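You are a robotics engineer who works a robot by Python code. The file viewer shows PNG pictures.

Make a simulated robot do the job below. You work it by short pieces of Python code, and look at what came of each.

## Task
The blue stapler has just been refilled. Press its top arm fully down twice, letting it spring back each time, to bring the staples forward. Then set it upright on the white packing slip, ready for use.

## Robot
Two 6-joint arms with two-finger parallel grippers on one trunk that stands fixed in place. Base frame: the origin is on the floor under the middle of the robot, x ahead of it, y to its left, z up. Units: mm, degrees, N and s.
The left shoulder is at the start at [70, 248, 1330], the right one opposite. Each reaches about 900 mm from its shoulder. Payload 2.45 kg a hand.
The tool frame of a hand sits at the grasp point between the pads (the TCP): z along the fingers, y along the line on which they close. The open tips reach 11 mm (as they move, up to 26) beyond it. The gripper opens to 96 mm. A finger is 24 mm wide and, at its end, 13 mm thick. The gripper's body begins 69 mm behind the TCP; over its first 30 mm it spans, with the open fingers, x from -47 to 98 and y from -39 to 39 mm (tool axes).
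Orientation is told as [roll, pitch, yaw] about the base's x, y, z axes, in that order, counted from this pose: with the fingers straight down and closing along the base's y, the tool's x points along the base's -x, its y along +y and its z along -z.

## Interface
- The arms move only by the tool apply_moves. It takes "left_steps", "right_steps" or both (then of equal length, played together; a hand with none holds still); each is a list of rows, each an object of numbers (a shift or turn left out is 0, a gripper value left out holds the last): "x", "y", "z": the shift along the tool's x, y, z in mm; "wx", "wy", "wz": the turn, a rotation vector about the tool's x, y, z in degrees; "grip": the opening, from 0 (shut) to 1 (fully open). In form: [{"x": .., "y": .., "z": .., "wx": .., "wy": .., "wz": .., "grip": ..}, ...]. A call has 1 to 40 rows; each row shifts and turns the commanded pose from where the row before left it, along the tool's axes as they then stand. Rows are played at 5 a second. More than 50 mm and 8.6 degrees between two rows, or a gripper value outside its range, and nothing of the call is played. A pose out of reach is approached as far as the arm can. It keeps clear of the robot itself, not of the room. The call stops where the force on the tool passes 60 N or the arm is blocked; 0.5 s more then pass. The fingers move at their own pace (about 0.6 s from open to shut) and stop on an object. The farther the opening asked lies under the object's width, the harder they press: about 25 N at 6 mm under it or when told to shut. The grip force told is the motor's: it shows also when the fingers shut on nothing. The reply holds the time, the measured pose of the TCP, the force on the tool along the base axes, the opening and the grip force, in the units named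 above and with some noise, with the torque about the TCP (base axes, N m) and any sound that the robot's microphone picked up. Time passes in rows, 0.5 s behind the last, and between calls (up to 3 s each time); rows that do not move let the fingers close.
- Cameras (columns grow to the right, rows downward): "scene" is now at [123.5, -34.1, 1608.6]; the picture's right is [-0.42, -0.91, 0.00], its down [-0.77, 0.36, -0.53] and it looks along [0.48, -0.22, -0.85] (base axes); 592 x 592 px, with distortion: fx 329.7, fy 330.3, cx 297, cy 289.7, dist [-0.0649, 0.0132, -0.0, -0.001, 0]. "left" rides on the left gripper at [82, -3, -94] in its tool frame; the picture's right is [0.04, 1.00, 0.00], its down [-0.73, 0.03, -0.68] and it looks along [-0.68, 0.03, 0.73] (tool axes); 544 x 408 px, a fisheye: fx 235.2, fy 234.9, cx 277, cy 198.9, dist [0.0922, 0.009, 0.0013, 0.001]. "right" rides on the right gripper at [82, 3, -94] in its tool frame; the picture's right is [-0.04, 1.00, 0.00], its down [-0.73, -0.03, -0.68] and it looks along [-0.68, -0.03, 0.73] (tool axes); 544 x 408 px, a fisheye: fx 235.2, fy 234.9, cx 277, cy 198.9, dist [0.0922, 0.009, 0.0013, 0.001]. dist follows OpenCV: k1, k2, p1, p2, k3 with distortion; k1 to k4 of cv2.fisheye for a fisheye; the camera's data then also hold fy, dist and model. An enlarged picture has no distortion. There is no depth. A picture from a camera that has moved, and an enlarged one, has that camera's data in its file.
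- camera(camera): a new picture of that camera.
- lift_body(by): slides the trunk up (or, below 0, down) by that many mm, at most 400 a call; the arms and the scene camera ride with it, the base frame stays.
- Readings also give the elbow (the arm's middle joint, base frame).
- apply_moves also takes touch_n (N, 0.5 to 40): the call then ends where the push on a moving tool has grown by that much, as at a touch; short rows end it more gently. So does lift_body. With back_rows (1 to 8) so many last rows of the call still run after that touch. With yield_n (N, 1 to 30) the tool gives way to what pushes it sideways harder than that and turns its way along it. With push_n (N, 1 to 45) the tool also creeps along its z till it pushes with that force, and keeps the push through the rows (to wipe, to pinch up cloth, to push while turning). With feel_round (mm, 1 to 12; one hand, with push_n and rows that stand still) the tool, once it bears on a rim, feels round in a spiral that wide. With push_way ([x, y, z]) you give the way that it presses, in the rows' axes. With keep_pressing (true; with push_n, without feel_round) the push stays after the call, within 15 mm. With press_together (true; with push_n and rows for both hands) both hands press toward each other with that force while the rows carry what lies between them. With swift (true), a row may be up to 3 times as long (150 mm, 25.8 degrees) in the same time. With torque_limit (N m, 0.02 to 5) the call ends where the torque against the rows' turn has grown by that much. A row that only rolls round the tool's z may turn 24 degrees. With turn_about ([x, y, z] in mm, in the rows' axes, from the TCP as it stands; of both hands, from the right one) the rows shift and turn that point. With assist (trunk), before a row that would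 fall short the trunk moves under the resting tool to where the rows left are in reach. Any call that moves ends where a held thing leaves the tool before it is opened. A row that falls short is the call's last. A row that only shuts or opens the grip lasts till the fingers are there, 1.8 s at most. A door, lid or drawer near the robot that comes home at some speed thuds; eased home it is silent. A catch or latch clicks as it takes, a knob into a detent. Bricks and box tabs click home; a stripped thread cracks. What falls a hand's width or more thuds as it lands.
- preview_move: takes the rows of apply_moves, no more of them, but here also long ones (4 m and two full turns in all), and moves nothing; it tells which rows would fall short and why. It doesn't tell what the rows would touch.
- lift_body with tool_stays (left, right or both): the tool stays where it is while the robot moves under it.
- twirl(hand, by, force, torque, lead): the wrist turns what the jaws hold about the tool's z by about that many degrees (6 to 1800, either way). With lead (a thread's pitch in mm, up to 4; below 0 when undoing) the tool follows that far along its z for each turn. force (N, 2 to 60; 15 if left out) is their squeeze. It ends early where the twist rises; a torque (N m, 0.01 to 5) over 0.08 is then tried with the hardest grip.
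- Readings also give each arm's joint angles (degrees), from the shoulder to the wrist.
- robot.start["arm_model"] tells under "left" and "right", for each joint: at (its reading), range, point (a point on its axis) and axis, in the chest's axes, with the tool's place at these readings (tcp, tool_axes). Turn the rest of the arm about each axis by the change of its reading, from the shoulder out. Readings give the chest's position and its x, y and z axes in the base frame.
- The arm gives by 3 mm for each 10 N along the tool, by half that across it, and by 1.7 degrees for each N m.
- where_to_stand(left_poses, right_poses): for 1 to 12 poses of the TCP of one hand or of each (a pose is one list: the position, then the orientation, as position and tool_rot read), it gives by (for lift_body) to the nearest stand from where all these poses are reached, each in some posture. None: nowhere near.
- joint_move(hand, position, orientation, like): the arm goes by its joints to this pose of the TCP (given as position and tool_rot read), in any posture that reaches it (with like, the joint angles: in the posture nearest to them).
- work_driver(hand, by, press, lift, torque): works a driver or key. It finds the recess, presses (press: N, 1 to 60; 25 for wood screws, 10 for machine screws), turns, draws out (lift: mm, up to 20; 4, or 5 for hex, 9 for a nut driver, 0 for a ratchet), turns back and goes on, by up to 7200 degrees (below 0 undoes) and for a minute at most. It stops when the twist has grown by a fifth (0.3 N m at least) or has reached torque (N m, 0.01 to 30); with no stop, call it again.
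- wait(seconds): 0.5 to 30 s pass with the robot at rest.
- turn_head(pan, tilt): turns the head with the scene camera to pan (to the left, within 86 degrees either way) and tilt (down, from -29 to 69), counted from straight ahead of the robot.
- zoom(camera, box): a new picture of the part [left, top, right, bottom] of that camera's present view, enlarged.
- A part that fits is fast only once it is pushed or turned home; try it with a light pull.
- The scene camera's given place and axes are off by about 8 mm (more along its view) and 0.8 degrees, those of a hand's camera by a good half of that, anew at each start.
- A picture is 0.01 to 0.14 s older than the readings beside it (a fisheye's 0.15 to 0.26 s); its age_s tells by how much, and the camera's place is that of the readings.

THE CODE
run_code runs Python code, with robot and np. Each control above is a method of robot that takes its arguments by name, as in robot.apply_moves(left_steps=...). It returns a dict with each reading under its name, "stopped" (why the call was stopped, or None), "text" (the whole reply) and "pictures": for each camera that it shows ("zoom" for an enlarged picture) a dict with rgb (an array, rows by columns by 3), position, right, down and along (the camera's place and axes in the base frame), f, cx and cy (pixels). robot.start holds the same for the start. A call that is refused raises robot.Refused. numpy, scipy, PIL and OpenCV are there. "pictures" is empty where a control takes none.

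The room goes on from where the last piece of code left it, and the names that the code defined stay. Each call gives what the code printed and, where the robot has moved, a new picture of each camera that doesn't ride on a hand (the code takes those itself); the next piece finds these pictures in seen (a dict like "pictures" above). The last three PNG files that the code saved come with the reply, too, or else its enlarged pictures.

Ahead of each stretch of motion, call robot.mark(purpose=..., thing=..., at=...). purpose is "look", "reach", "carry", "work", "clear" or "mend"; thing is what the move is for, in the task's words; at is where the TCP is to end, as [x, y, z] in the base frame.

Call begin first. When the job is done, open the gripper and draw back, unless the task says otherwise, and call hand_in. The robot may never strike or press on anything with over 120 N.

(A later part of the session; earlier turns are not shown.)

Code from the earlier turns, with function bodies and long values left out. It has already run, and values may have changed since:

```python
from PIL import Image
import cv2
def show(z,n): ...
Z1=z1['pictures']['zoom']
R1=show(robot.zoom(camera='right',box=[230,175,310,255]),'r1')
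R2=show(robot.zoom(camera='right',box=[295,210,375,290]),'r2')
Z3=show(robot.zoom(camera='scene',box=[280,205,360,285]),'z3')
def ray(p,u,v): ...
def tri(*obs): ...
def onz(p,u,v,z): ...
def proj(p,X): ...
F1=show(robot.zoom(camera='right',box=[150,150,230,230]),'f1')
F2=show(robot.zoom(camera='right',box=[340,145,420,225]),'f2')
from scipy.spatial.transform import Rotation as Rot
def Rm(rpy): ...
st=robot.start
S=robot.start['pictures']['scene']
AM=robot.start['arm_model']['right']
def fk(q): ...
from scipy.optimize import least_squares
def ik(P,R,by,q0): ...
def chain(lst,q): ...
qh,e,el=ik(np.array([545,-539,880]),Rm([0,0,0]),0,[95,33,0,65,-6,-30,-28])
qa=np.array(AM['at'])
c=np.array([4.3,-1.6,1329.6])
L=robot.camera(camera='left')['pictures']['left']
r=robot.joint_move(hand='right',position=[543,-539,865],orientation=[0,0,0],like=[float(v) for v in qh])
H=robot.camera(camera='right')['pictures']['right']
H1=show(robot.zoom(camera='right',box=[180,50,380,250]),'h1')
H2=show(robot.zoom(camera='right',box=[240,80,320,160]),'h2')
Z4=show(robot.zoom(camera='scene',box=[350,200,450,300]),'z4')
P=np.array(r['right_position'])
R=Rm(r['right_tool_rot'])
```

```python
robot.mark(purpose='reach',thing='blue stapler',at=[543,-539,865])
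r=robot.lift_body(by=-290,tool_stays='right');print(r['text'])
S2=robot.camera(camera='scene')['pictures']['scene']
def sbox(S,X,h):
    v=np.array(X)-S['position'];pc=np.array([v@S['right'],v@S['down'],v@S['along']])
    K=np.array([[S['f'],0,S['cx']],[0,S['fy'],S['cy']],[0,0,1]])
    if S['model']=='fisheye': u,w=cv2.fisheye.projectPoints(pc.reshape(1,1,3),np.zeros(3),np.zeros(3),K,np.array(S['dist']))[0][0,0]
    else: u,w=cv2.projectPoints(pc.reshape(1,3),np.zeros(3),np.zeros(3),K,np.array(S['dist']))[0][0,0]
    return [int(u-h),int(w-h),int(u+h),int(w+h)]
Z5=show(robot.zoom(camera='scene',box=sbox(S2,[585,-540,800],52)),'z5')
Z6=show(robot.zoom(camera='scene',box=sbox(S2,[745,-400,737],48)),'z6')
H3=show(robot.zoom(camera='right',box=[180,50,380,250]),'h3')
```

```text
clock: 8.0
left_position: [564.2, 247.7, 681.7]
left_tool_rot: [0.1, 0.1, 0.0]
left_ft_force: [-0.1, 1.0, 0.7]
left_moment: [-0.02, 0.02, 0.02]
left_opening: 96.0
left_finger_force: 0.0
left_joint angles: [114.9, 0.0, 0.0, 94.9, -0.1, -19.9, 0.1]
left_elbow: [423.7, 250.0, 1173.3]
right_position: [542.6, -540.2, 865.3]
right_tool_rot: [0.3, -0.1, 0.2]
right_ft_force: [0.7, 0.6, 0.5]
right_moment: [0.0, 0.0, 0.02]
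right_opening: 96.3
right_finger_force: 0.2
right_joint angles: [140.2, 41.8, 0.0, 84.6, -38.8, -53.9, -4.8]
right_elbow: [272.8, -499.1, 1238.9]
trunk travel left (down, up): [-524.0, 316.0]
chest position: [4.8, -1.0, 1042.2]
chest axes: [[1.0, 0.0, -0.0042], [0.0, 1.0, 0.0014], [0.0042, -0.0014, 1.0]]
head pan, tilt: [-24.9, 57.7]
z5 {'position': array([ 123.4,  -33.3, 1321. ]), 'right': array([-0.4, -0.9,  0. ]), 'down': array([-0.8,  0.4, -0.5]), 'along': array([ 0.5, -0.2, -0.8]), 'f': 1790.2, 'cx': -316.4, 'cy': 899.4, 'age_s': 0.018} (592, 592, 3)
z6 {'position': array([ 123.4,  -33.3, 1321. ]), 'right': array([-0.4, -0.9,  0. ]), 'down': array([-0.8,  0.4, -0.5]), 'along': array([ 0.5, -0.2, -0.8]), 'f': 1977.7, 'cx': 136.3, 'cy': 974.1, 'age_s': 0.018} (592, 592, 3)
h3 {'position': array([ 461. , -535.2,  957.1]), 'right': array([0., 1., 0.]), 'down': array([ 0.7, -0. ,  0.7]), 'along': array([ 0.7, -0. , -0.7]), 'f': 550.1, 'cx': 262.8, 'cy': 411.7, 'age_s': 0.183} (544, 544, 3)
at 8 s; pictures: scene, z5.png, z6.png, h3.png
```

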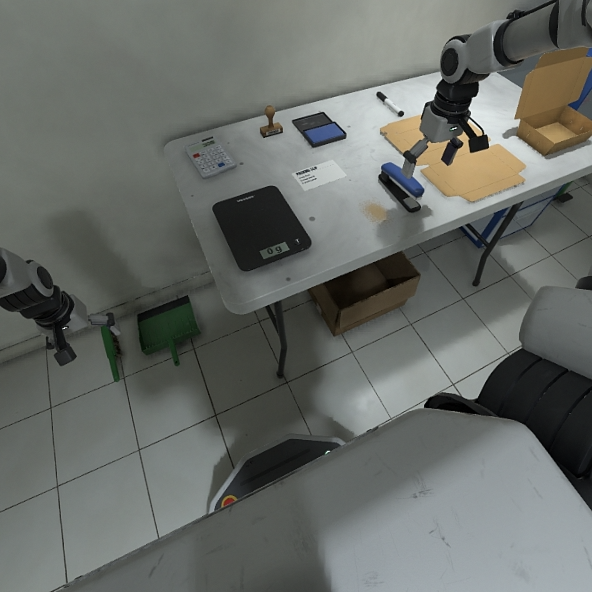

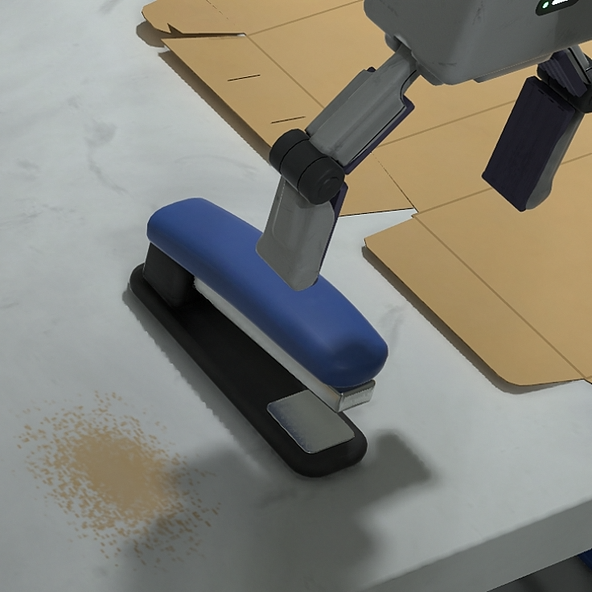

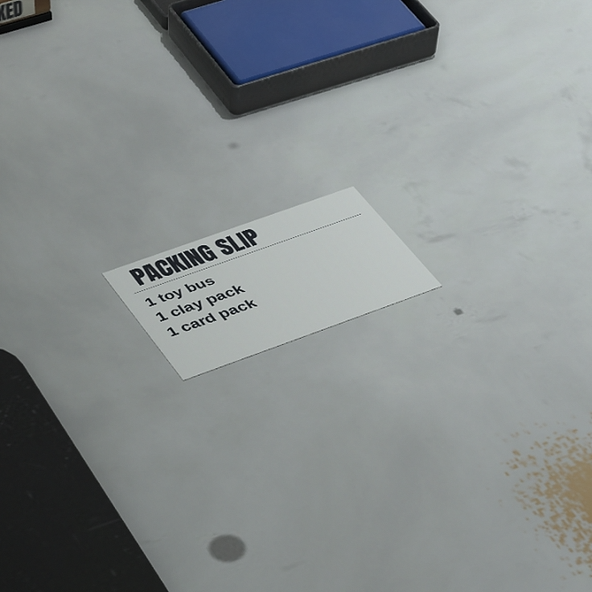

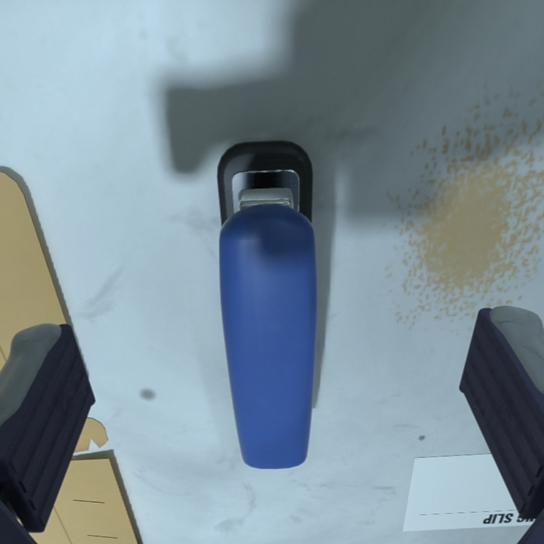

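```python
def corr(p,e):
    B=np.array([p['right'],p['down'],p['along']]).T
    B2=B@Rot.from_rotvec(np.radians(e[3:6])).as_matrix()
    q=dict(p);q['position']=p['position']+B@e[:3];q['right'],q['down'],q['along']=B2.T;return q
pts={'sfl':([(Z3,97,288),(Z6,102.5,272.5)],[(R2,429,326)],1),'sfr':([(Z3,339,192),(Z6,353,186)],[(R2,105,341),(H1,406,533),(H3,403,531)],1),
'snr':([(Z3,421,304),(Z6,442,286)],[(R2,109,226),(H1,417,459.5),(H3,414,458)],1),'snl':([(Z3,175,407),(Z6,183,380)],[(R2,465,208)],1),
'dot':([(Z3,436.5,332),(Z6,458,311.5)],[(R2,117,196),(H1,425,439),(H3,422,437.5)],1),'dot2':([(Z3,224,145),(Z6,233.5,146)],[(R2,181,403)],1),
'dot3':([(Z1,332,172)],[(R1,78,380),(H1,149,395.5),(H3,148,394)],1),
'magl':([(Z1,354,382),(Z5,339,412)],[(R1,306,160),(H2,335,193)],0),'magr':([(Z1,390,368),(Z5,371,400)],[(R1,231,162),(H2,197,198)],0),
'anv':([(Z1,355,404),(Z5,332,446)],[(R1,271.5,103),(H2,265,148)],0)}
names=list(pts)
P5=np.array(r['right_position']);R5=Rm(r['right_tool_rot']);P0=np.array(st['right_position']);R00=Rm(st['right_tool_rot'])
def res(x):
    es,eh,zt,fz,fy=x[:6],x[6:12],x[12],x[13],x[14];X=x[15:].reshape(-1,3);o=[es[:3]/8,es[3:]/.7,eh[:3]/4,eh[3:]/.5,[(fz-11)/1.5,(fy-48)/1.]]
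    for n,Xi in zip(names,X):
        a,b,t=pts[n]
        for l,e in((a,es),(b,eh)):
            for p,u,v in l: o.append((proj(corr(p,e),Xi)-[u,v])/p['f']*np.linalg.norm(Xi-p['position'])/1.0)
        if t:o.append([(Xi[2]-zt)/.3])
    for p,e,PP,RR,sx,sy,u,v in [(F1,eh,P0,R00,1,-1,335,106),(F1,eh,P0,R00,-1,-1,400,308),(F2,eh,P0,R00,1,1,163,108),(F2,eh,P0,R00,-1,1,113,308),(Z4,es,P,R,-1,-1,329,260),(Z4,es,P,R,1,-1,359,293),(Z5,es,P5,R5,-1,-1,482,177),(Z5,es,P5,R5,1,-1,521,212)]:
        Xi=PP+RR@np.array([12*sx,fy*sy,fz]);o.append((proj(corr(p,e),Xi)-[u,v])/p['f']*np.linalg.norm(Xi-p['position'])/1.0)
    return np.concatenate(o)
x0=np.r_[np.zeros(12),737,11,48,np.concatenate([tri(*(pts[n][0]+pts[n][1]))[0] for n in names])]
s=least_squares(res,x0);x=s.x;ES,EH,ZT=x[:6],x[6:12],x[12]
print(ES,EH,x[12:15],np.sqrt(np.mean(s.fun**2)))
for n,Xi in zip(names,x[15:].reshape(-1,3)):print(n,Xi)
SL=x[15:].reshape(-1,3)[:4];print('slip centre',SL.mean(0))
def ony(p,u,v,y):
    o,d=ray(p,u,v);return o+d*(y-o[1])/d[1]
yc=x[15:].reshape(-1,3)[-1][1]
Zc=corr(Z5,ES);Hc=corr(H3,EH)
for n,u,v,dy in [('cap low edge',148,238,16),('',195,277,17),('',250,319,17),('',300,362,17),('',325,384,14),('top far edge',200,198,-11),('',255,226,-12),('',325,278,-12),('',360,311,-12),('',385,343,-11),('mag low',196,289,9),('',338,411,9),('base low',130,290,19),('',295,471,19),('base top',145,280,15),('',300,453,15)]:
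    print(n,ony(Zc,u,v,yc+dy))
for u,v,z in [(219,250,785),(316,250,785),(226,350,780),(316,350,780),(241,455,770),(308,455,770),(266,205,785),(274,468,775),(218,180,740),(313,180,740),(265,141,738)]: print(onz(Hc,u,v,z))
```

```text
[ 5.9  1.7  5.9 -0.4 -0.5  0.2] [-3.6  3.7 -6.1  0.2  0.7  0.1] [740.2  11.7  47.8] 0.40784266141576103
sfl [ 779.3 -320.8  740.3]
sfr [ 783.5 -447.   740.3]
snr [ 708.1 -450.7  740.2]
snl [ 703.2 -324.   740.2]
dot [ 690.7 -449.   740.2]
dot2 [ 833.4 -411.8  740.2]
dot3 [ 650.6 -603.2  740.3]
magl [ 529.5 -528.2  774.6]
magr [ 530.1 -546.1  773.5]
anv [ 532.6 -536.8  748.9]
slip centre [ 743.5 -385.7  740.3]
cap low edge [ 664.1 -520.8  769.6]
 [ 626.2 -519.8  775.9]
 [ 586.3 -519.8  783.1]
 [ 551.2 -519.8  787.3]
 [ 536.8 -522.8  785.9]
top far edge [ 666.7 -547.8  780.7]
 [ 628.9 -548.8  791.5]
 [ 580.  -548.8  799.2]
 [ 555.6 -548.8  800.2]
 [ 536.2 -547.8  798.8]
mag low [ 631.8 -527.8  762.3]
 [ 529.2 -527.8  775.3]
base low [ 664.  -517.8  741.3]
 [ 530.7 -517.8  743.3]
base top [ 660.  -521.8  748.6]
 [ 535.2 -521.8  748.4]
[ 547.6 -554.2  785. ]
[ 548.8 -520.4  785. ]
[ 594.2 -555.4  780. ]
[ 595.7 -518.2  780. ]
[ 668.8 -553.5  770. ]
[ 670.3 -518.8  770. ]
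[ 532.4 -537.4  785. ]
[ 674.  -536.6  775. ]
[ 540. -556.  740.]
[ 541.2 -518.1  740. ]
[ 526.6 -536.8  738. ]
at 8 s; pictures: none, as the robot has not moved
```

```python
CP=np.array([542.8,-539.8,865.]);CR=Rm([0,0,0])
def rows_for(poses,P=None,R=None):
    P=CP.copy() if P is None else P;R=CR.copy() if R is None else R;out=[]
    for p,Rn,g in poses:
        d=R.T@(np.array(p)-P);w=np.degrees(Rot.from_matrix(R.T@Rn).as_rotvec())
        row=dict(zip(('x','y','z','wx','wy','wz'),map(float,np.r_[d,w])))
        if g is not None: row['grip']=float(g)
        out.append(row);P=np.array(p,float);R=Rn
    return out
def brief(r): print('t',r['clock'],'stop',r['stopped'],'pos',r['right_position'],'rot',r['right_tool_rot'],'F',r['right_ft_force'],'M',r['right_moment'],'open',r['right_opening'],r['right_finger_force'],[ (k,r[k]) for k in r if k not in st])
def play(poses,**kw):
    global CP,CR
    r=robot.apply_moves(right_steps=rows_for(poses),**kw);brief(r)
    if r['stopped']: CP=np.array(r['right_position'],float)
    else: CP=np.array(poses[-1][0],float)
    CR=poses[-1][1];return r
I=Rm([0,0,0])
def arcx(z):
    h=36-np.clip(827-z,0,32);return 544-(np.sqrt(110**2+36**2-h**2)-110)
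robot.mark(purpose='reach',thing="blue stapler's top arm",at=[544,-537,834])
r=play([([543+t,-540+3*t,865-31*t],I,0) for t in (.2,.45,.7,.88,1)])
robot.mark(purpose='work',thing="blue stapler's top arm",at=[539,-537,795])
zs=list(np.arange(829,803,-5))+list(np.arange(801,772,-2))
r=play([([arcx(z),-537,z],I,None) for z in zs],touch_n=30);print(r['text'])
A1=show(robot.zoom(camera='scene',box=sbox(S2,[575,-540,775],40)),'a1')
A2=show(robot.zoom(camera='right',box=[200,80,360,240]),'a2')
```

```text
t 9.4 stop None pos [544.5, -536.8, 834.6] rot [0.1, -0.1, 0.0] F [0.6, -0.5, -0.7] M [-0.01, -0.04, -0.02] open 0.3 20.0 [("right joints allow a turn about the tool's z of", [170.0, -160.0])]
t 12.5 stop stopped in row 13 (right hand): the force on the tool changed by as much as was asked; the commanded pose now lies on the row's line, as far along as the tool got pos [539.0, -535.8, 806.7] rot [-0.3, -0.9, -0.1] F [-0.5, -1.3, 7.3] M [-0.07, -0.08, -0.03] open 0.3 19.4 [("right joints allow a turn about the tool's z of", [170.0, -160.0]), ('heard', 'thud'), ('stopped in row 13 (right hand)', "the force on the tool changed by as much as was asked; the commanded pose now lies on the row's line, as far along as the tool got")]
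clock: 12.5
left_position: [562.8, 248.1, 680.4]
left_tool_rot: [0.1, 0.1, 0.0]
left_ft_force: [0.0, 0.0, -1.0]
left_moment: [0.01, -0.02, 0.03]
left_opening: 96.0
left_finger_force: 0.0
left_joint angles: [114.8, 0.0, 0.0, 94.7, -0.2, -20.0, 0.2]
left_elbow: [423.9, 247.5, 1169.4]
right_position: [539.0, -535.8, 806.7]
right_tool_rot: [-0.3, -0.9, -0.1]
right_ft_force: [-0.5, -1.3, 7.3]
right_moment: [-0.07, -0.08, -0.03]
right_opening: 0.3
right_finger_force: 19.4
right_joint angles: [133.8, 42.2, 0.0, 86.5, -40.4, -45.4, -2.7]
right_elbow: [293.3, -499.2, 1215.5]
right joints allow a turn about the tool's z of: [170.0, -160.0]
trunk travel left (down, up): [-527.0, 313.0]
chest position: [3.1, -1.1, 1041.3]
chest axes: [[1.0, 0.0003, -0.0034], [-0.0003, 1.0, 0.0008], [0.0034, -0.0008, 1.0]]
head pan, tilt: [-24.9, 57.7]
heard: thud
stopped in row 13 (right hand): the force on the tool changed by as much as was asked; the commanded pose now lies on the row's line, as far along as the tool got
a1 {'position': array([ 122.5,  -32.5, 1320.9]), 'right': array([-0.4, -0.9,  0. ]), 'down': array([-0.8,  0.4, -0.5]), 'along': array([ 0.5, -0.2, -0.8]), 'f': 2335.0, 'cx': -498.6, 'cy': 1007.3, 'age_s': 0.031} (592, 592, 3)
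a2 {'position': array([ 456.7, -531.8,  895.9]), 'right': array([ 0.,  1., -0.]), 'down': array([ 0.7, -0. ,  0.7]), 'along': array([ 0.7, -0. , -0.7]), 'f': 728.2, 'cx': 261.2, 'cy': 408.4, 'age_s': 0.196} (544, 544, 3)
at 12 s; pictures: scene, a1.png, a2.png
```

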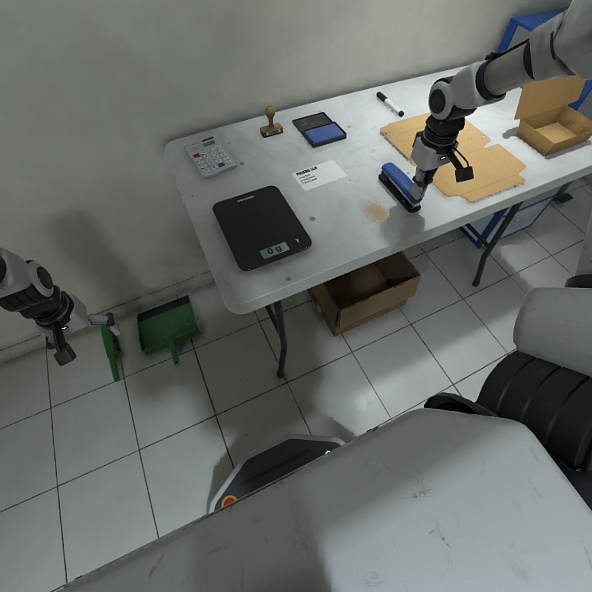

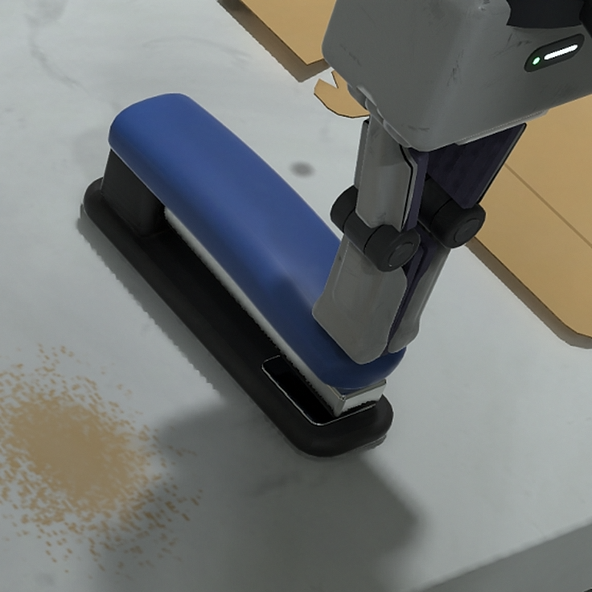

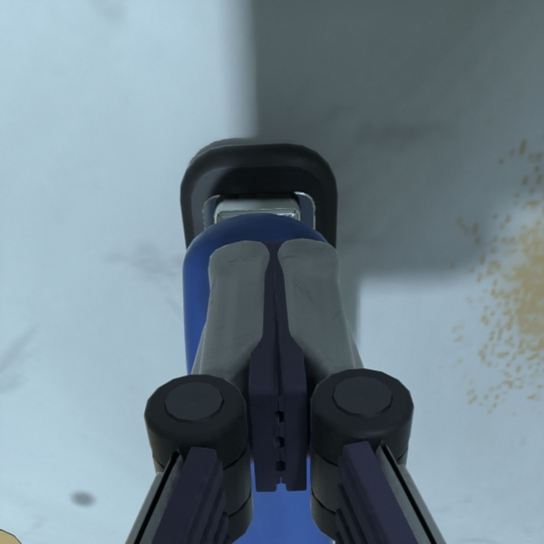

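```python
A3=show(robot.zoom(camera='scene',box=sbox(S2,[552,-545,765],20)),'a3')
Ac=corr(A1,ES)
for n,u,v,dy in [('mag l',335,414,9),('mag r',380,400,-9),('mag top l',340,397,9),('anv',352,415,0),('mag low back',166,218,9),('cap low',318,380,14)]:
    print(n,ony(Ac,u,v,yc+dy))
for n,u,v,dy in [('mag l',339,412,9),('mag r',371,400,-9),('mag top l',342,397,9),('anv',332,446,0)]:
    print(n,ony(Zc,u,v,yc+dy))
```

```text
a3 {'position': array([ 122.5,  -32.5, 1320.9]), 'right': array([-0.4, -0.9,  0. ]), 'down': array([-0.8,  0.4, -0.5]), 'along': array([ 0.5, -0.2, -0.8]), 'f': 4670.0, 'cx': -1372.6, 'cy': 1583.0, 'age_s': 0.031} (592, 592, 3)
mag l [ 530.4 -527.8  755.1]
mag r [ 529.9 -545.8  754.4]
mag top l [ 531.  -527.8  762.1]
anv [ 531.  -536.8  750.4]
mag low back [ 633.  -527.8  758.6]
cap low [ 538.1 -522.8  765.6]
mag l [ 528.6 -527.8  775.3]
mag r [ 529.9 -545.8  773.7]
mag top l [ 530.  -527.8  782.4]
anv [ 532.6 -536.8  748.5]
at 12 s; pictures: a3.png
```

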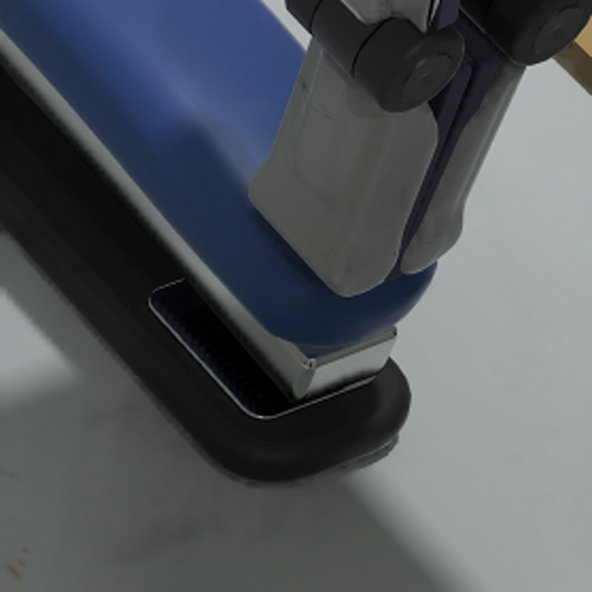

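```python
robot.mark(purpose='work',thing="blue stapler's top arm",at=[539,-537,801])
CP=np.array([539,-537,804.5])
r=play([([539,-537,z],I,None) for z in (799,795,792,792,792)])
A4=show(robot.zoom(camera='scene',box=sbox(S2,[552,-545,765],20)),'a4')
```

```text
t 13.6 stop None pos [539.0, -535.6, 806.3] rot [-0.4, -1.0, -0.2] F [-1.3, -3.9, 32.5] M [-0.13, -0.39, -0.06] open 0.3 19.0 [('left_mean force', [0.24, 0.32, -0.22]), ('right_mean force', [-0.57, -4.87, 32.28]), ("right joints allow a turn about the tool's z of", [170.0, -160.0])]
a4 {'position': array([ 119.2,  -30.1, 1321.8]), 'right': array([-0.4, -0.9,  0. ]), 'down': array([-0.8,  0.4, -0.5]), 'along': array([ 0.5, -0.2, -0.8]), 'f': 4670.0, 'cx': -1372.6, 'cy': 1583.0, 'age_s': 0.036} (592, 592, 3)
at 14 s; pictures: scene, a4.png
```

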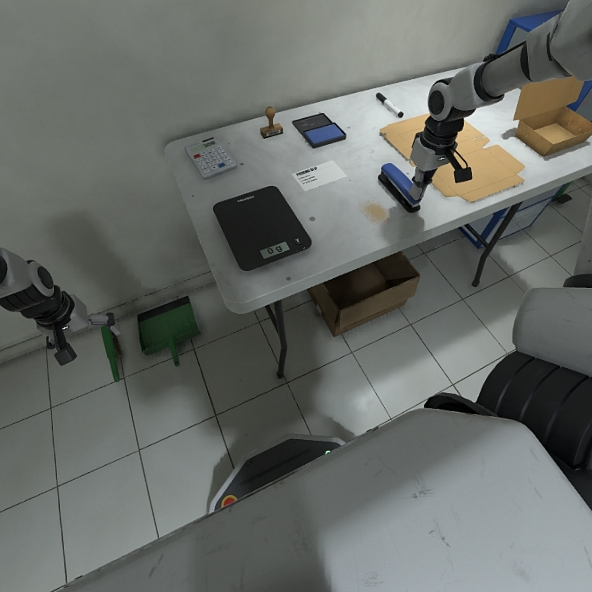

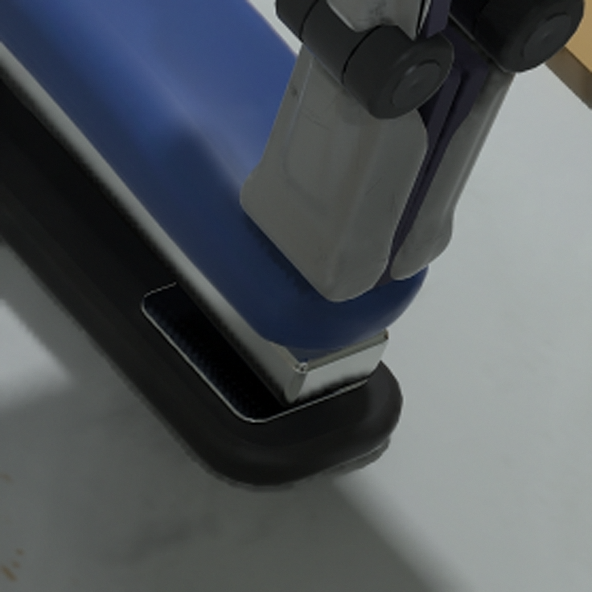

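```python
robot.mark(purpose='work',thing="blue stapler's top arm",at=[544,-538.5,833])
r=play([([539,-537,802],I,None),([540.5,-537,814],I,None),([543.5,-537.5,826],I,None),([544,-538.5,833],I,None)])
A5=show(robot.zoom(camera='scene',box=sbox(S2,[575,-540,775],40)),'a5')
print(proj(corr(A5,ES),[529,-527.8,775.3]))
```

```text
t 14.8 stop None pos [543.8, -537.7, 830.8] rot [0.0, 0.1, -0.1] F [0.0, 0.2, 0.5] M [0.01, -0.01, 0.0] open 0.3 20.2 [("right joints allow a turn about the tool's z of", [170.0, -160.0])]
a5 {'position': array([ 123.5,  -33.2, 1320.9]), 'right': array([-0.4, -0.9,  0. ]), 'down': array([-0.8,  0.4, -0.5]), 'along': array([ 0.5, -0.2, -0.8]), 'f': 2335.0, 'cx': -498.6, 'cy': 1007.3, 'age_s': 0.03} (592, 592, 3)
[355.8 370.5]
at 15 s; pictures: scene, a5.png
```

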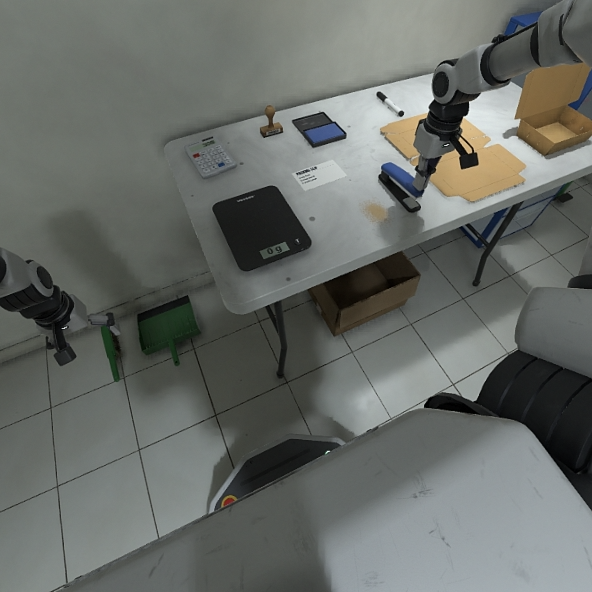

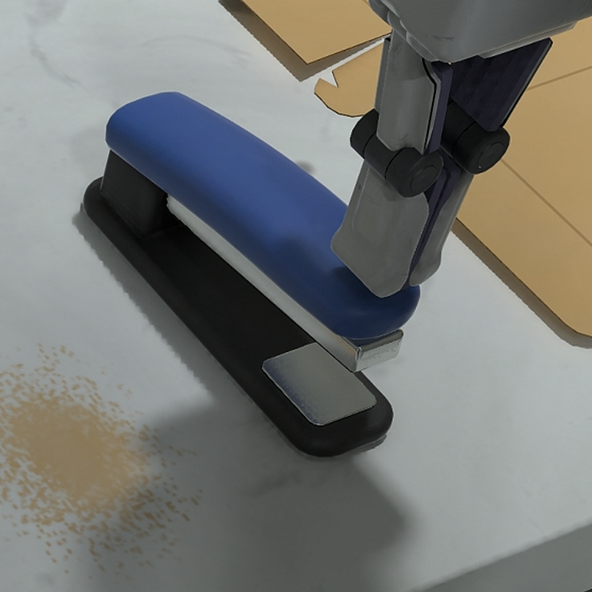

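```python
robot.mark(purpose='work',thing="blue stapler's top arm",at=[539.5,-538.5,806])
r=play([([x_,y_,z],I,None) for x_,y_,z in [(544,-538.5,827),(542.5,-538.5,820),(541,-538.5,813),(539.7,-538.5,807),(539.5,-538.8,802),(539.5,-539.1,797),(539.5,-539.4,792),(539.5,-539.7,788),(539.5,-539.7,788)]])
A6=show(robot.zoom(camera='scene',box=sbox(S2,[552,-545,765],20)),'a6')
```

```text
t 16.8 stop None pos [540.3, -537.6, 805.8] rot [-0.4, -1.1, -0.1] F [-4.8, 0.1, 42.1] M [-0.07, -0.43, -0.02] open 0.3 19.4 [("right joints allow a turn about the tool's z of", [170.0, -160.0]), ('heard', 'thud')]
a6 {'position': array([ 117. ,  -27.8, 1322.3]), 'right': array([-0.4, -0.9,  0. ]), 'down': array([-0.8,  0.4, -0.5]), 'along': array([ 0.5, -0.2, -0.8]), 'f': 4670.0, 'cx': -1372.6, 'cy': 1583.0, 'age_s': 0.038} (592, 592, 3)
at 17 s; pictures: scene, a6.png
```

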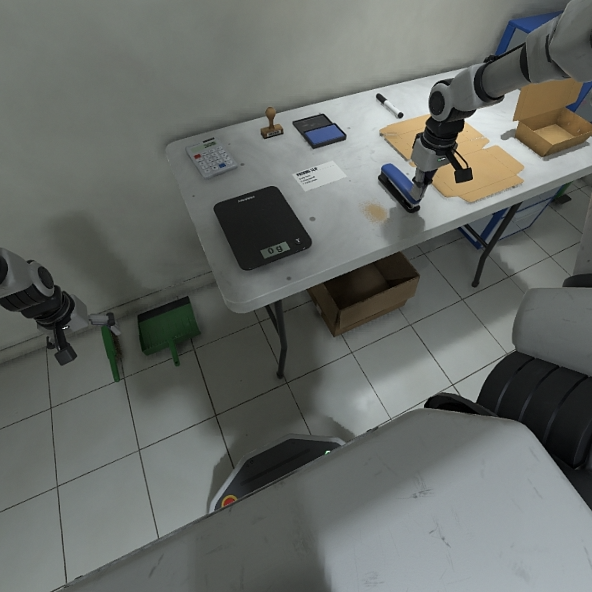

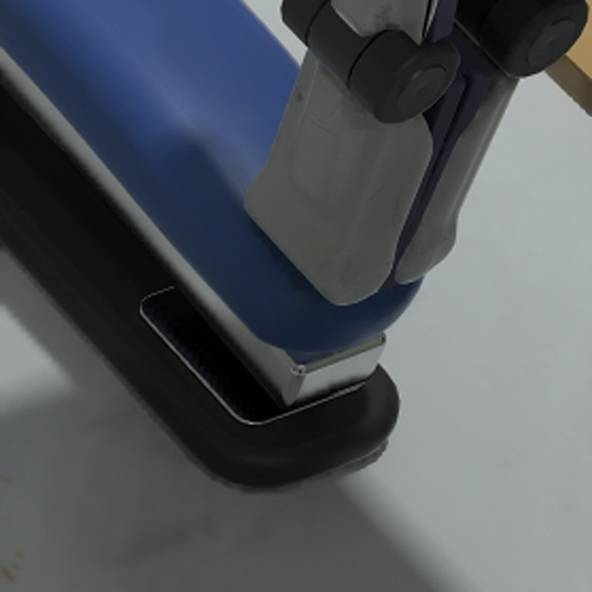

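```python
robot.mark(purpose='work',thing="blue stapler's top arm",at=[544,-538,834])
r=play([([539.5,-538.8,801],I,None),([541,-538.5,814],I,None),([543.5,-538.5,827],I,None),([544,-538.5,836],I,None)])
robot.mark(purpose='reach',thing='blue stapler',at=[603,-538,785])
r=play([([x_,-538.8,z],Rm([0,p,0]),.75) for x_,z,p in [(547,841,-2),(554,844,-6),(564,844,-11),(575,840,-16),(585,830,-20),(593,812,-22),(600,795,-22),(603,787,-22)]])
G1=show(robot.zoom(camera='scene',box=sbox(S2,[585,-540,785],45)),'g1')
G2=show(robot.camera(camera='right')['pictures']['right'],'g2')
print(proj(corr(G1,ES),[529,-527.8,775.3]))
```

```text
t 18.1 stop None pos [544.3, -538.1, 835.6] rot [0.1, 0.2, -0.1] F [0.1, -0.6, -0.5] M [-0.02, -0.01, 0.02] open 0.3 19.9 [("right joints allow a turn about the tool's z of", [170.0, -160.0])]
t 20.0 stop None pos [602.5, -538.7, 786.2] rot [-0.1, -21.8, -0.1] F [0.2, 0.5, -0.7] M [0.01, -0.01, 0.01] open 71.8 0.0 [("right joints allow a turn about the tool's z of", [180.0, -160.0])]
g1 {'position': array([ 123.8,  -33.4, 1321. ]), 'right': array([-0.4, -0.9,  0. ]), 'down': array([-0.8,  0.4, -0.5]), 'along': array([ 0.5, -0.2, -0.8]), 'f': 2076.1, 'cx': -399.1, 'cy': 961.5, 'age_s': 0.023} (592, 592, 3)
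g2 {'position': array([ 492.1, -533.4,  839.7]), 'right': array([0., 1., 0.]), 'down': array([ 0.4, -0. ,  0.9]), 'along': array([ 0.9, -0. , -0.4]), 'f': 235.2, 'cx': 277.0, 'cy': 198.9, 'fy': 234.9, 'dist': array([0.1, 0. , 0. , 0. ]), 'model': 'fisheye', 'age_s': 0.188} (408, 544, 3)
[360.2 395.6]
at 20 s; pictures: scene, g1.png, g2.png
```

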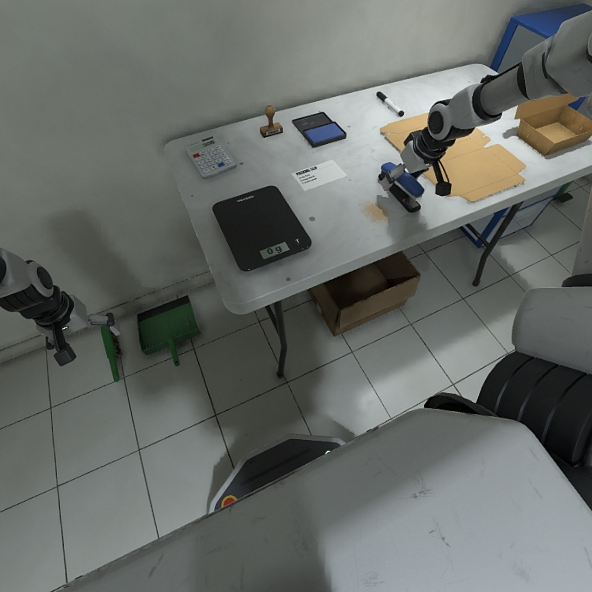

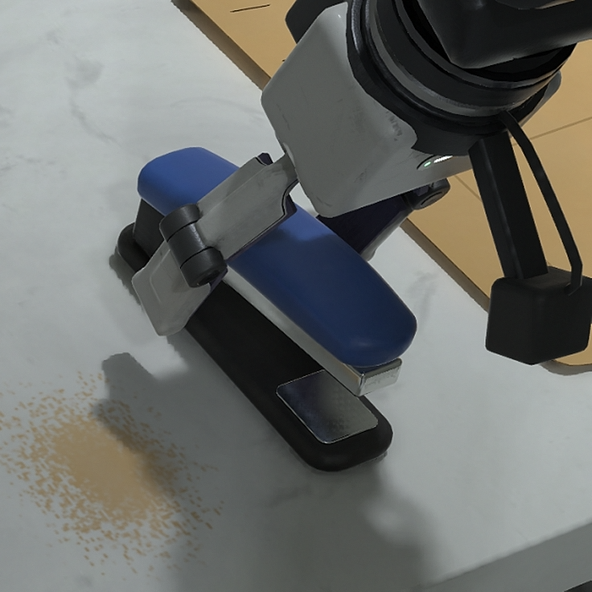

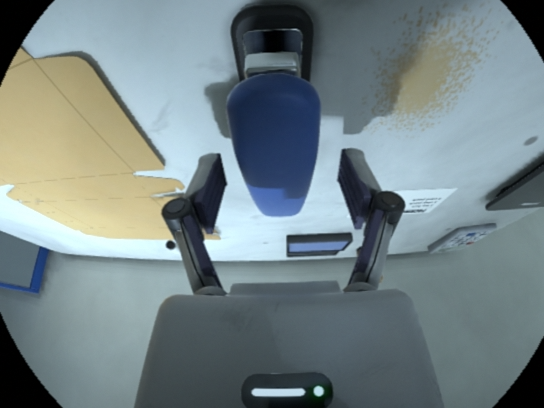

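```python
robot.mark(purpose='reach',thing='blue stapler',at=[603,-540,786])
RG=Rm([0,-22,0])
r=play([([603,-540,787],RG,0),([603,-540,787],RG,0),([603,-540,787],RG,0)])
G3=show(robot.zoom(camera='scene',box=sbox(S2,[585,-540,785],45)),'g3')
G4=show(robot.camera(camera='right')['pictures']['right'],'g4')
def carry(yaw,T=(741,-388)):
    o=[([603,-540,795],RG,None),([604,-539,809],RG,None)]
    ts=[.03,.09,.17,.26,.355,.45,.545,.64,.735,.825,.905,.965,1]
    zs=[820,826,829,830,830,830,830,829,827,823,818,812,805]
    for t,z in zip(ts,zs): o.append(([604+(T[0]-604)*t,-539+(T[1]+539)*t,z],Rm([0,-22,yaw*t]),None))
    return o
for yaw in (-87,-80): print(yaw,robot.preview_move(right_steps=rows_for(carry(yaw)+[([741,-388,780],Rm([0,-22,yaw]),None)]))['text'])
```

```text
t 21.1 stop None pos [601.8, -538.2, 785.3] rot [0.1, -22.1, -0.1] F [0.8, 1.1, 1.0] M [0.09, 0.03, 0.0] open 34.9 24.2 [('left_mean force', [-0.23, 0.04, -0.04]), ('right_mean force', [0.71, 0.62, 0.97]), ("right joints allow a turn about the tool's z of", [180.0, -160.0])]
g3 {'position': array([ 123.6,  -33.1, 1321. ]), 'right': array([-0.4, -0.9,  0. ]), 'down': array([-0.8,  0.4, -0.5]), 'along': array([ 0.5, -0.2, -0.8]), 'f': 2076.1, 'cx': -399.1, 'cy': 961.5, 'age_s': 0.035} (592, 592, 3)
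g4 {'position': array([ 490.1, -535.9,  838.8]), 'right': array([0., 1., 0.]), 'down': array([ 0.4, -0. ,  0.9]), 'along': array([ 0.9, -0. , -0.4]), 'f': 235.2, 'cx': 277.0, 'cy': 198.9, 'fy': 234.9, 'dist': array([0.1, 0. , 0. , 0. ]), 'model': 'fisheye', 'age_s': 0.2} (408, 544, 3)
-87 every row is in reach
-80 every row is in reach
at 21 s; pictures: scene, g3.png, g4.png
```

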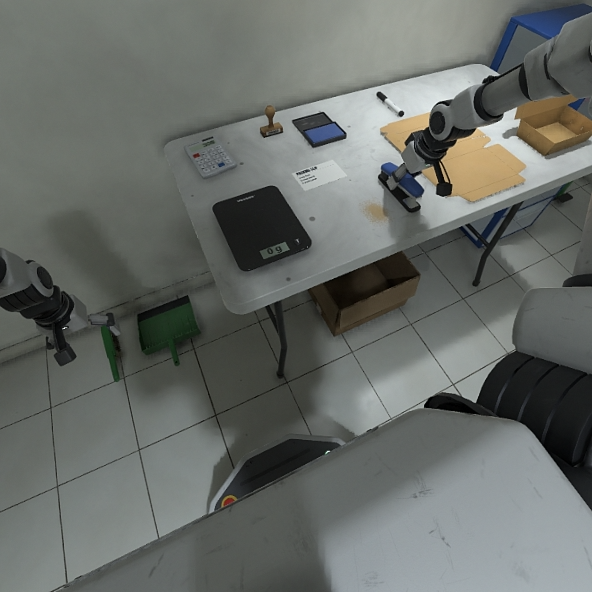

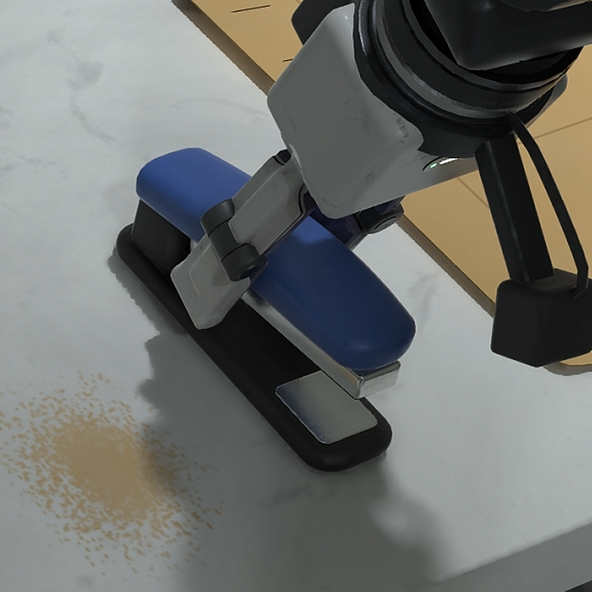

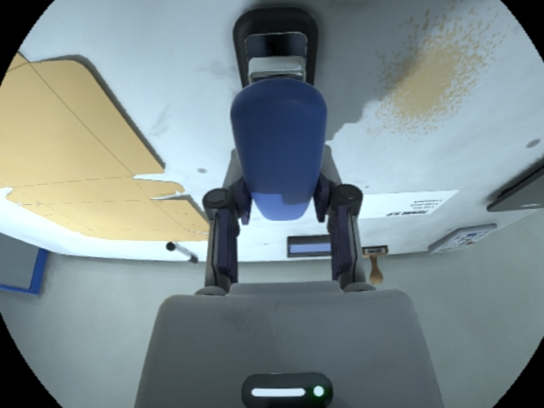

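```python
robot.mark(purpose='carry',thing='blue stapler',at=[742,-388,786])
r=play(carry(-86,(742,-389)));print(r['right_joint angles'],r['chest position'])
C1=show(robot.zoom(camera='scene',box=sbox(S2,[750,-395,765],48)),'c1')
C2=show(robot.camera(camera='right')['pictures']['right'],'c2')
```

```text
t 25.4 stop None pos [741.2, -388.8, 802.8] rot [0.1, -22.0, -85.7] F [-0.4, 0.2, -2.7] M [0.05, 0.01, 0.03] open 34.9 25.0 [("right joints allow a turn about the tool's z of", [80.0, -260.0])]
[105.1, 5.8, 0.0, 41.7, -26.4, -61.8, 92.4] [4.8, -0.0, 1042.2]
c1 {'position': array([ 125. ,  -32.1, 1320.9]), 'right': array([-0.4, -0.9,  0. ]), 'down': array([-0.8,  0.4, -0.5]), 'along': array([ 0.5, -0.2, -0.8]), 'f': 1970.6, 'cx': 148.7, 'cy': 1032.9, 'age_s': 0.032} (592, 592, 3)
c2 {'position': array([ 736.3, -277.2,  856. ]), 'right': array([1., 0., 0.]), 'down': array([ 0. , -0.4,  0.9]), 'along': array([ 0. , -0.9, -0.4]), 'f': 235.2, 'cx': 277.0, 'cy': 198.9, 'fy': 234.9, 'dist': array([0.1, 0. , 0. , 0. ]), 'model': 'fisheye', 'age_s': 0.197} (408, 544, 3)
at 25 s; pictures: scene, c1.png, c2.png
```

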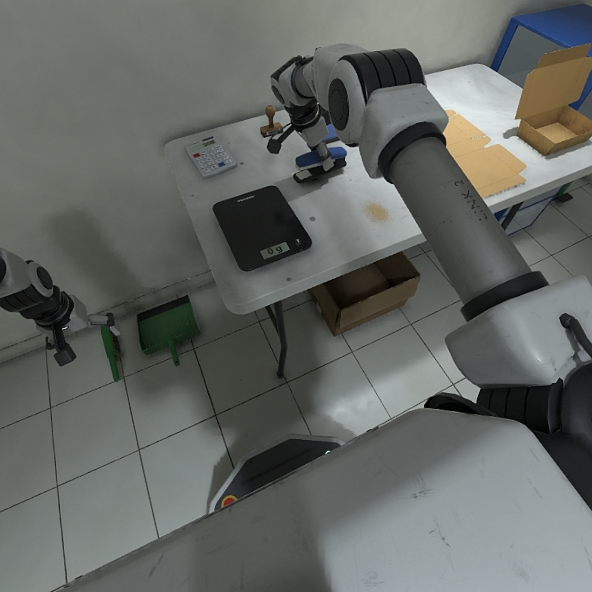

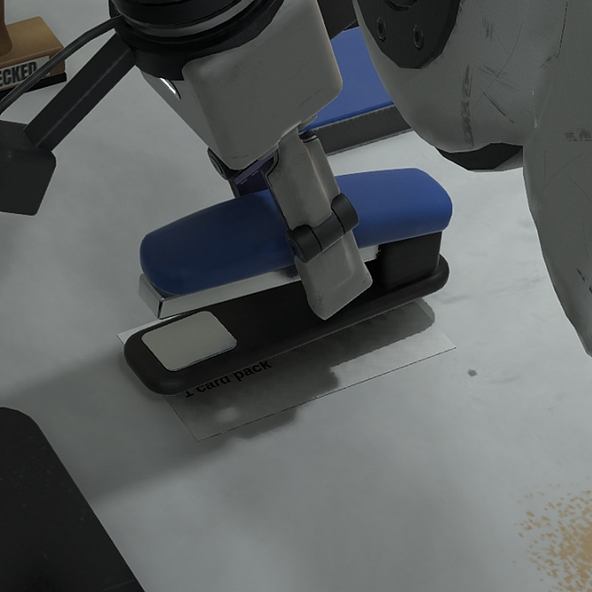

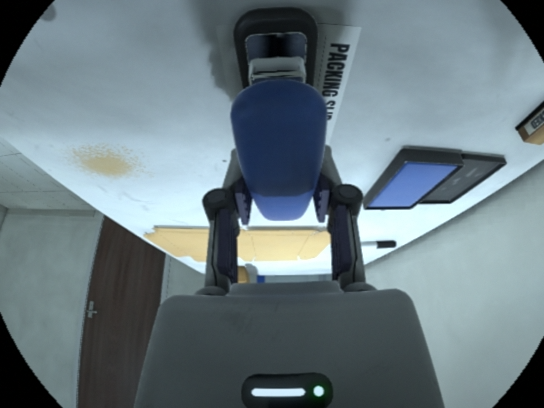

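```python
C3=show(robot.zoom(camera='right',box=[195,0,375,150]),'c3')
Cc=corr(C1,ES);Hc2=corr(C2,EH)
for u,v in [(117,335),(196,440),(457,348)]: print('slip',onz(Cc,u,v,740.2))
print('anvil front mid',onz(Cc,154,355,749+17.5),'anvil back mid',onz(Cc,223,327,749+17.5))
print('hand: slip',onz(Hc2,361,27,740.2),onz(Hc2,218,25,740.2),'anvil',onz(Hc2,276,33,766.5))
```

```text
c3 {'position': array([ 736.3, -277.2,  856. ]), 'right': array([1., 0., 0.]), 'down': array([ 0. , -0.4,  0.9]), 'along': array([ 0. , -0.9, -0.4]), 'f': 563.1, 'cx': 245.6, 'cy': 634.2, 'age_s': 0.197} (544, 544, 3)
slip [ 778.5 -320.7  740.2]
slip [ 703.9 -323.4  740.2]
slip [ 707.4 -450.9  740.2]
anvil front mid [ 730.7 -316.5  766.5] anvil back mid [ 734.1 -350.   766.5]
hand: slip [ 780.2 -324.2  740.2] [ 708.2 -327.2  740.2] anvil [ 736.2 -319.1  766.5]
at 25 s; pictures: c3.png
```

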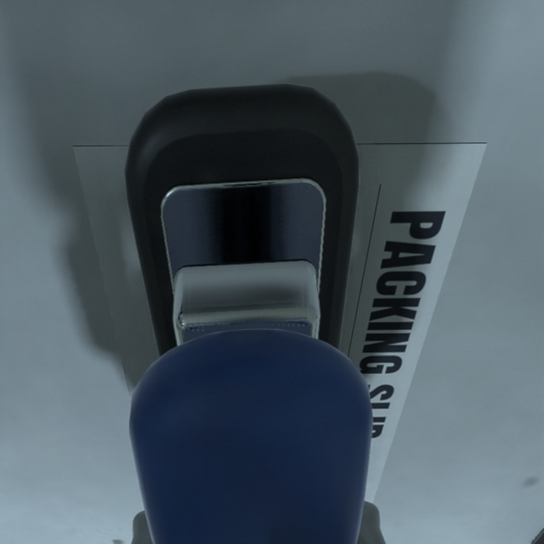

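```python
RP=Rm([0,-22,-87])
ps=[([745,-389,800],RP,None),([747,-389,795],RP,None)]+[([747,-389,z],RP,None) for z in (792,790,788,786,784,782,780)]
pv=robot.preview_move(right_steps=rows_for(ps))['text'];print(pv)
if 'every row' in pv:
    robot.mark(purpose='carry',thing='blue stapler',at=[747,-389,786])
    r=play(ps,touch_n=4)
    D1=show(robot.zoom(camera='scene',box=sbox(S2,[750,-395,765],48)),'d1')
```

```text
every row is in reach
t 27.5 stop stopped in row 8 (right hand): the force on the tool changed by as much as was asked; the commanded pose now lies on the row's line, as far along as the tool got pos [747.3, -389.0, 785.9] rot [0.0, -21.6, -86.9] F [0.2, -0.3, -1.0] M [0.09, -0.04, 0.0] open 34.9 24.9 [("right joints allow a turn about the tool's z of", [80.0, -260.0]), ('stopped in row 8 (right hand)', "the force on the tool changed by as much as was asked; the commanded pose now lies on the row's line, as far along as the tool got")]
d1 {'position': array([ 124.7,  -31.9, 1320.9]), 'right': array([-0.4, -0.9,  0. ]), 'down': array([-0.8,  0.4, -0.5]), 'along': array([ 0.5, -0.2, -0.8]), 'f': 1970.6, 'cx': 148.7, 'cy': 1032.9, 'age_s': 0.019} (592, 592, 3)
at 27 s; pictures: scene, d1.png
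```

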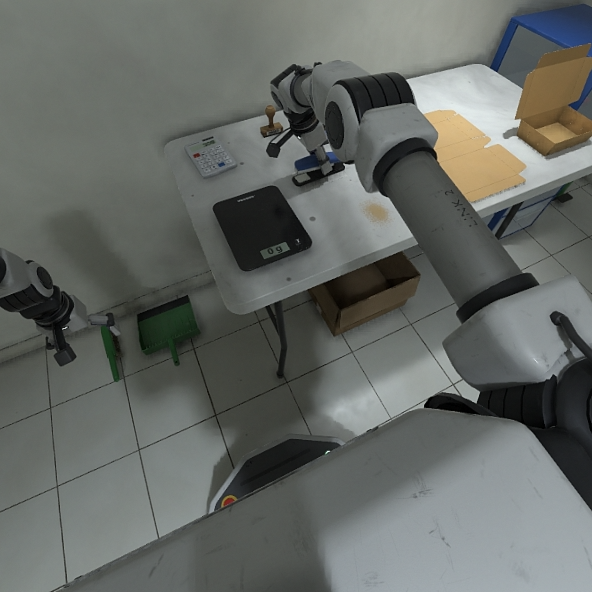

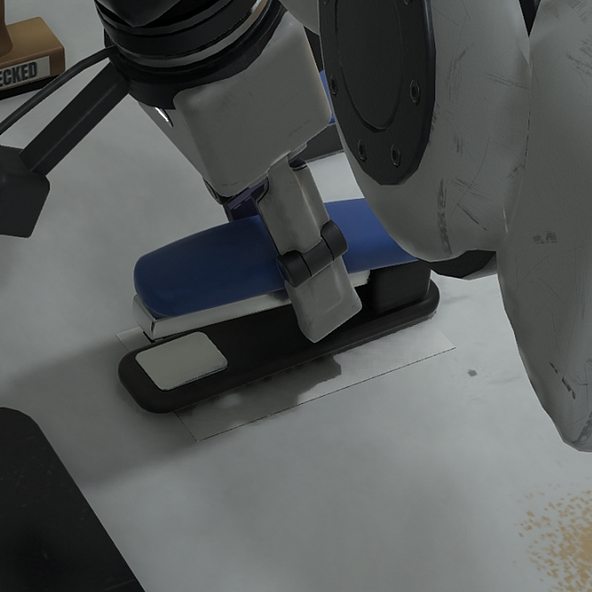

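```python
p0=CP.copy()
ps=[(p0,RP,.7),(p0,RP,1),(p0+[0,1,3],RP,1),(p0+[0,6,18],RP,1),(p0+[-2,13,43],RP,1),(p0+[-8,20,72],RP,1),(p0+[-22,25,100],RP,1),(p0+[-40,28,122],RP,1),(p0+[-52,29,134],RP,1)]
pv=robot.preview_move(right_steps=rows_for(ps))['text'];print(pv)
if 'every row' in pv:
    robot.mark(purpose='clear',thing='blue stapler',at=[float(v) for v in ps[-1][0]])
    r=play(ps)
    E1=show(robot.zoom(camera='scene',box=sbox(S2,[750,-395,765],48)),'e1')
    E2=show(robot.camera(camera='right')['pictures']['right'],'e2')
```

```text
every row is in reach
t 30.8 stop None pos [695.6, -358.8, 919.4] rot [0.1, -22.2, -86.9] F [0.5, 1.2, 0.4] M [0.03, 0.02, -0.01] open 96.1 0.0 [("right joints allow a turn about the tool's z of", [70.0, -260.0])]
e1 {'position': array([ 124.4,  -31.8, 1321. ]), 'right': array([-0.4, -0.9,  0. ]), 'down': array([-0.8,  0.4, -0.5]), 'along': array([ 0.5, -0.2, -0.8]), 'f': 1970.6, 'cx': 148.7, 'cy': 1032.9, 'age_s': 0.02} (592, 592, 3)
e2 {'position': array([ 693.3, -247.9,  972.8]), 'right': array([1., 0., 0.]), 'down': array([-0. , -0.4,  0.9]), 'along': array([ 0. , -0.9, -0.4]), 'f': 235.2, 'cx': 277.0, 'cy': 198.9, 'fy': 234.9, 'dist': array([0.1, 0. , 0. , 0. ]), 'model': 'fisheye', 'age_s': 0.185} (408, 544, 3)
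at 31 s; pictures: scene, e1.png, e2.png
```

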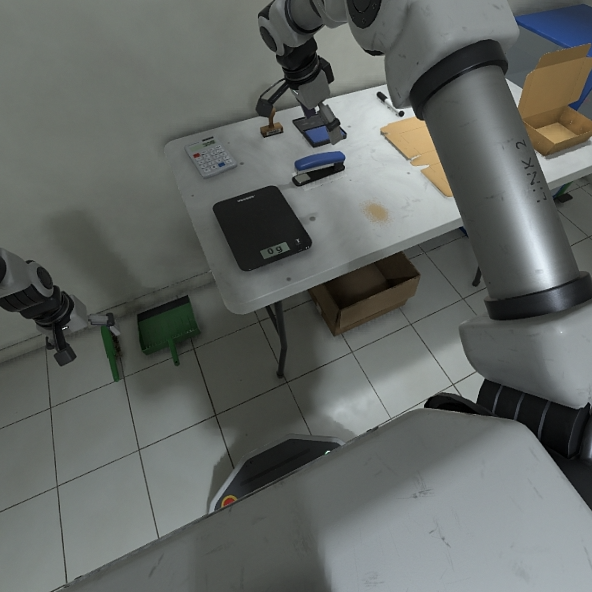

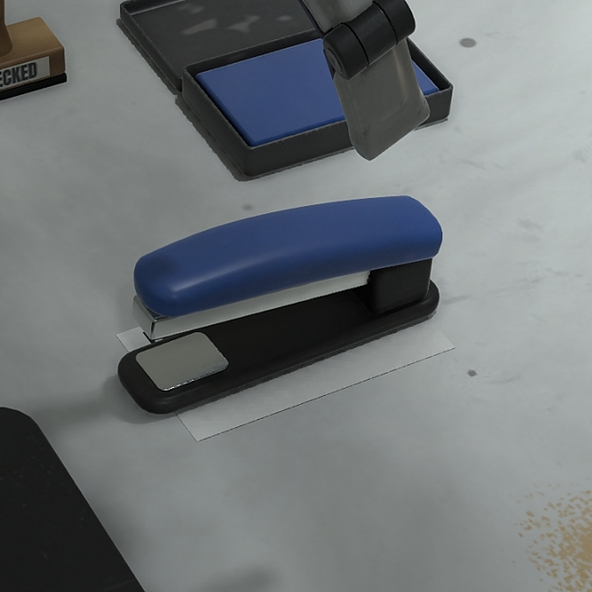

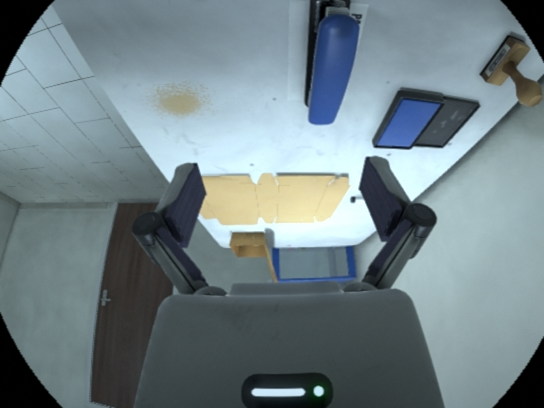

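Request:
hand_in()

```text
Handed in.
```

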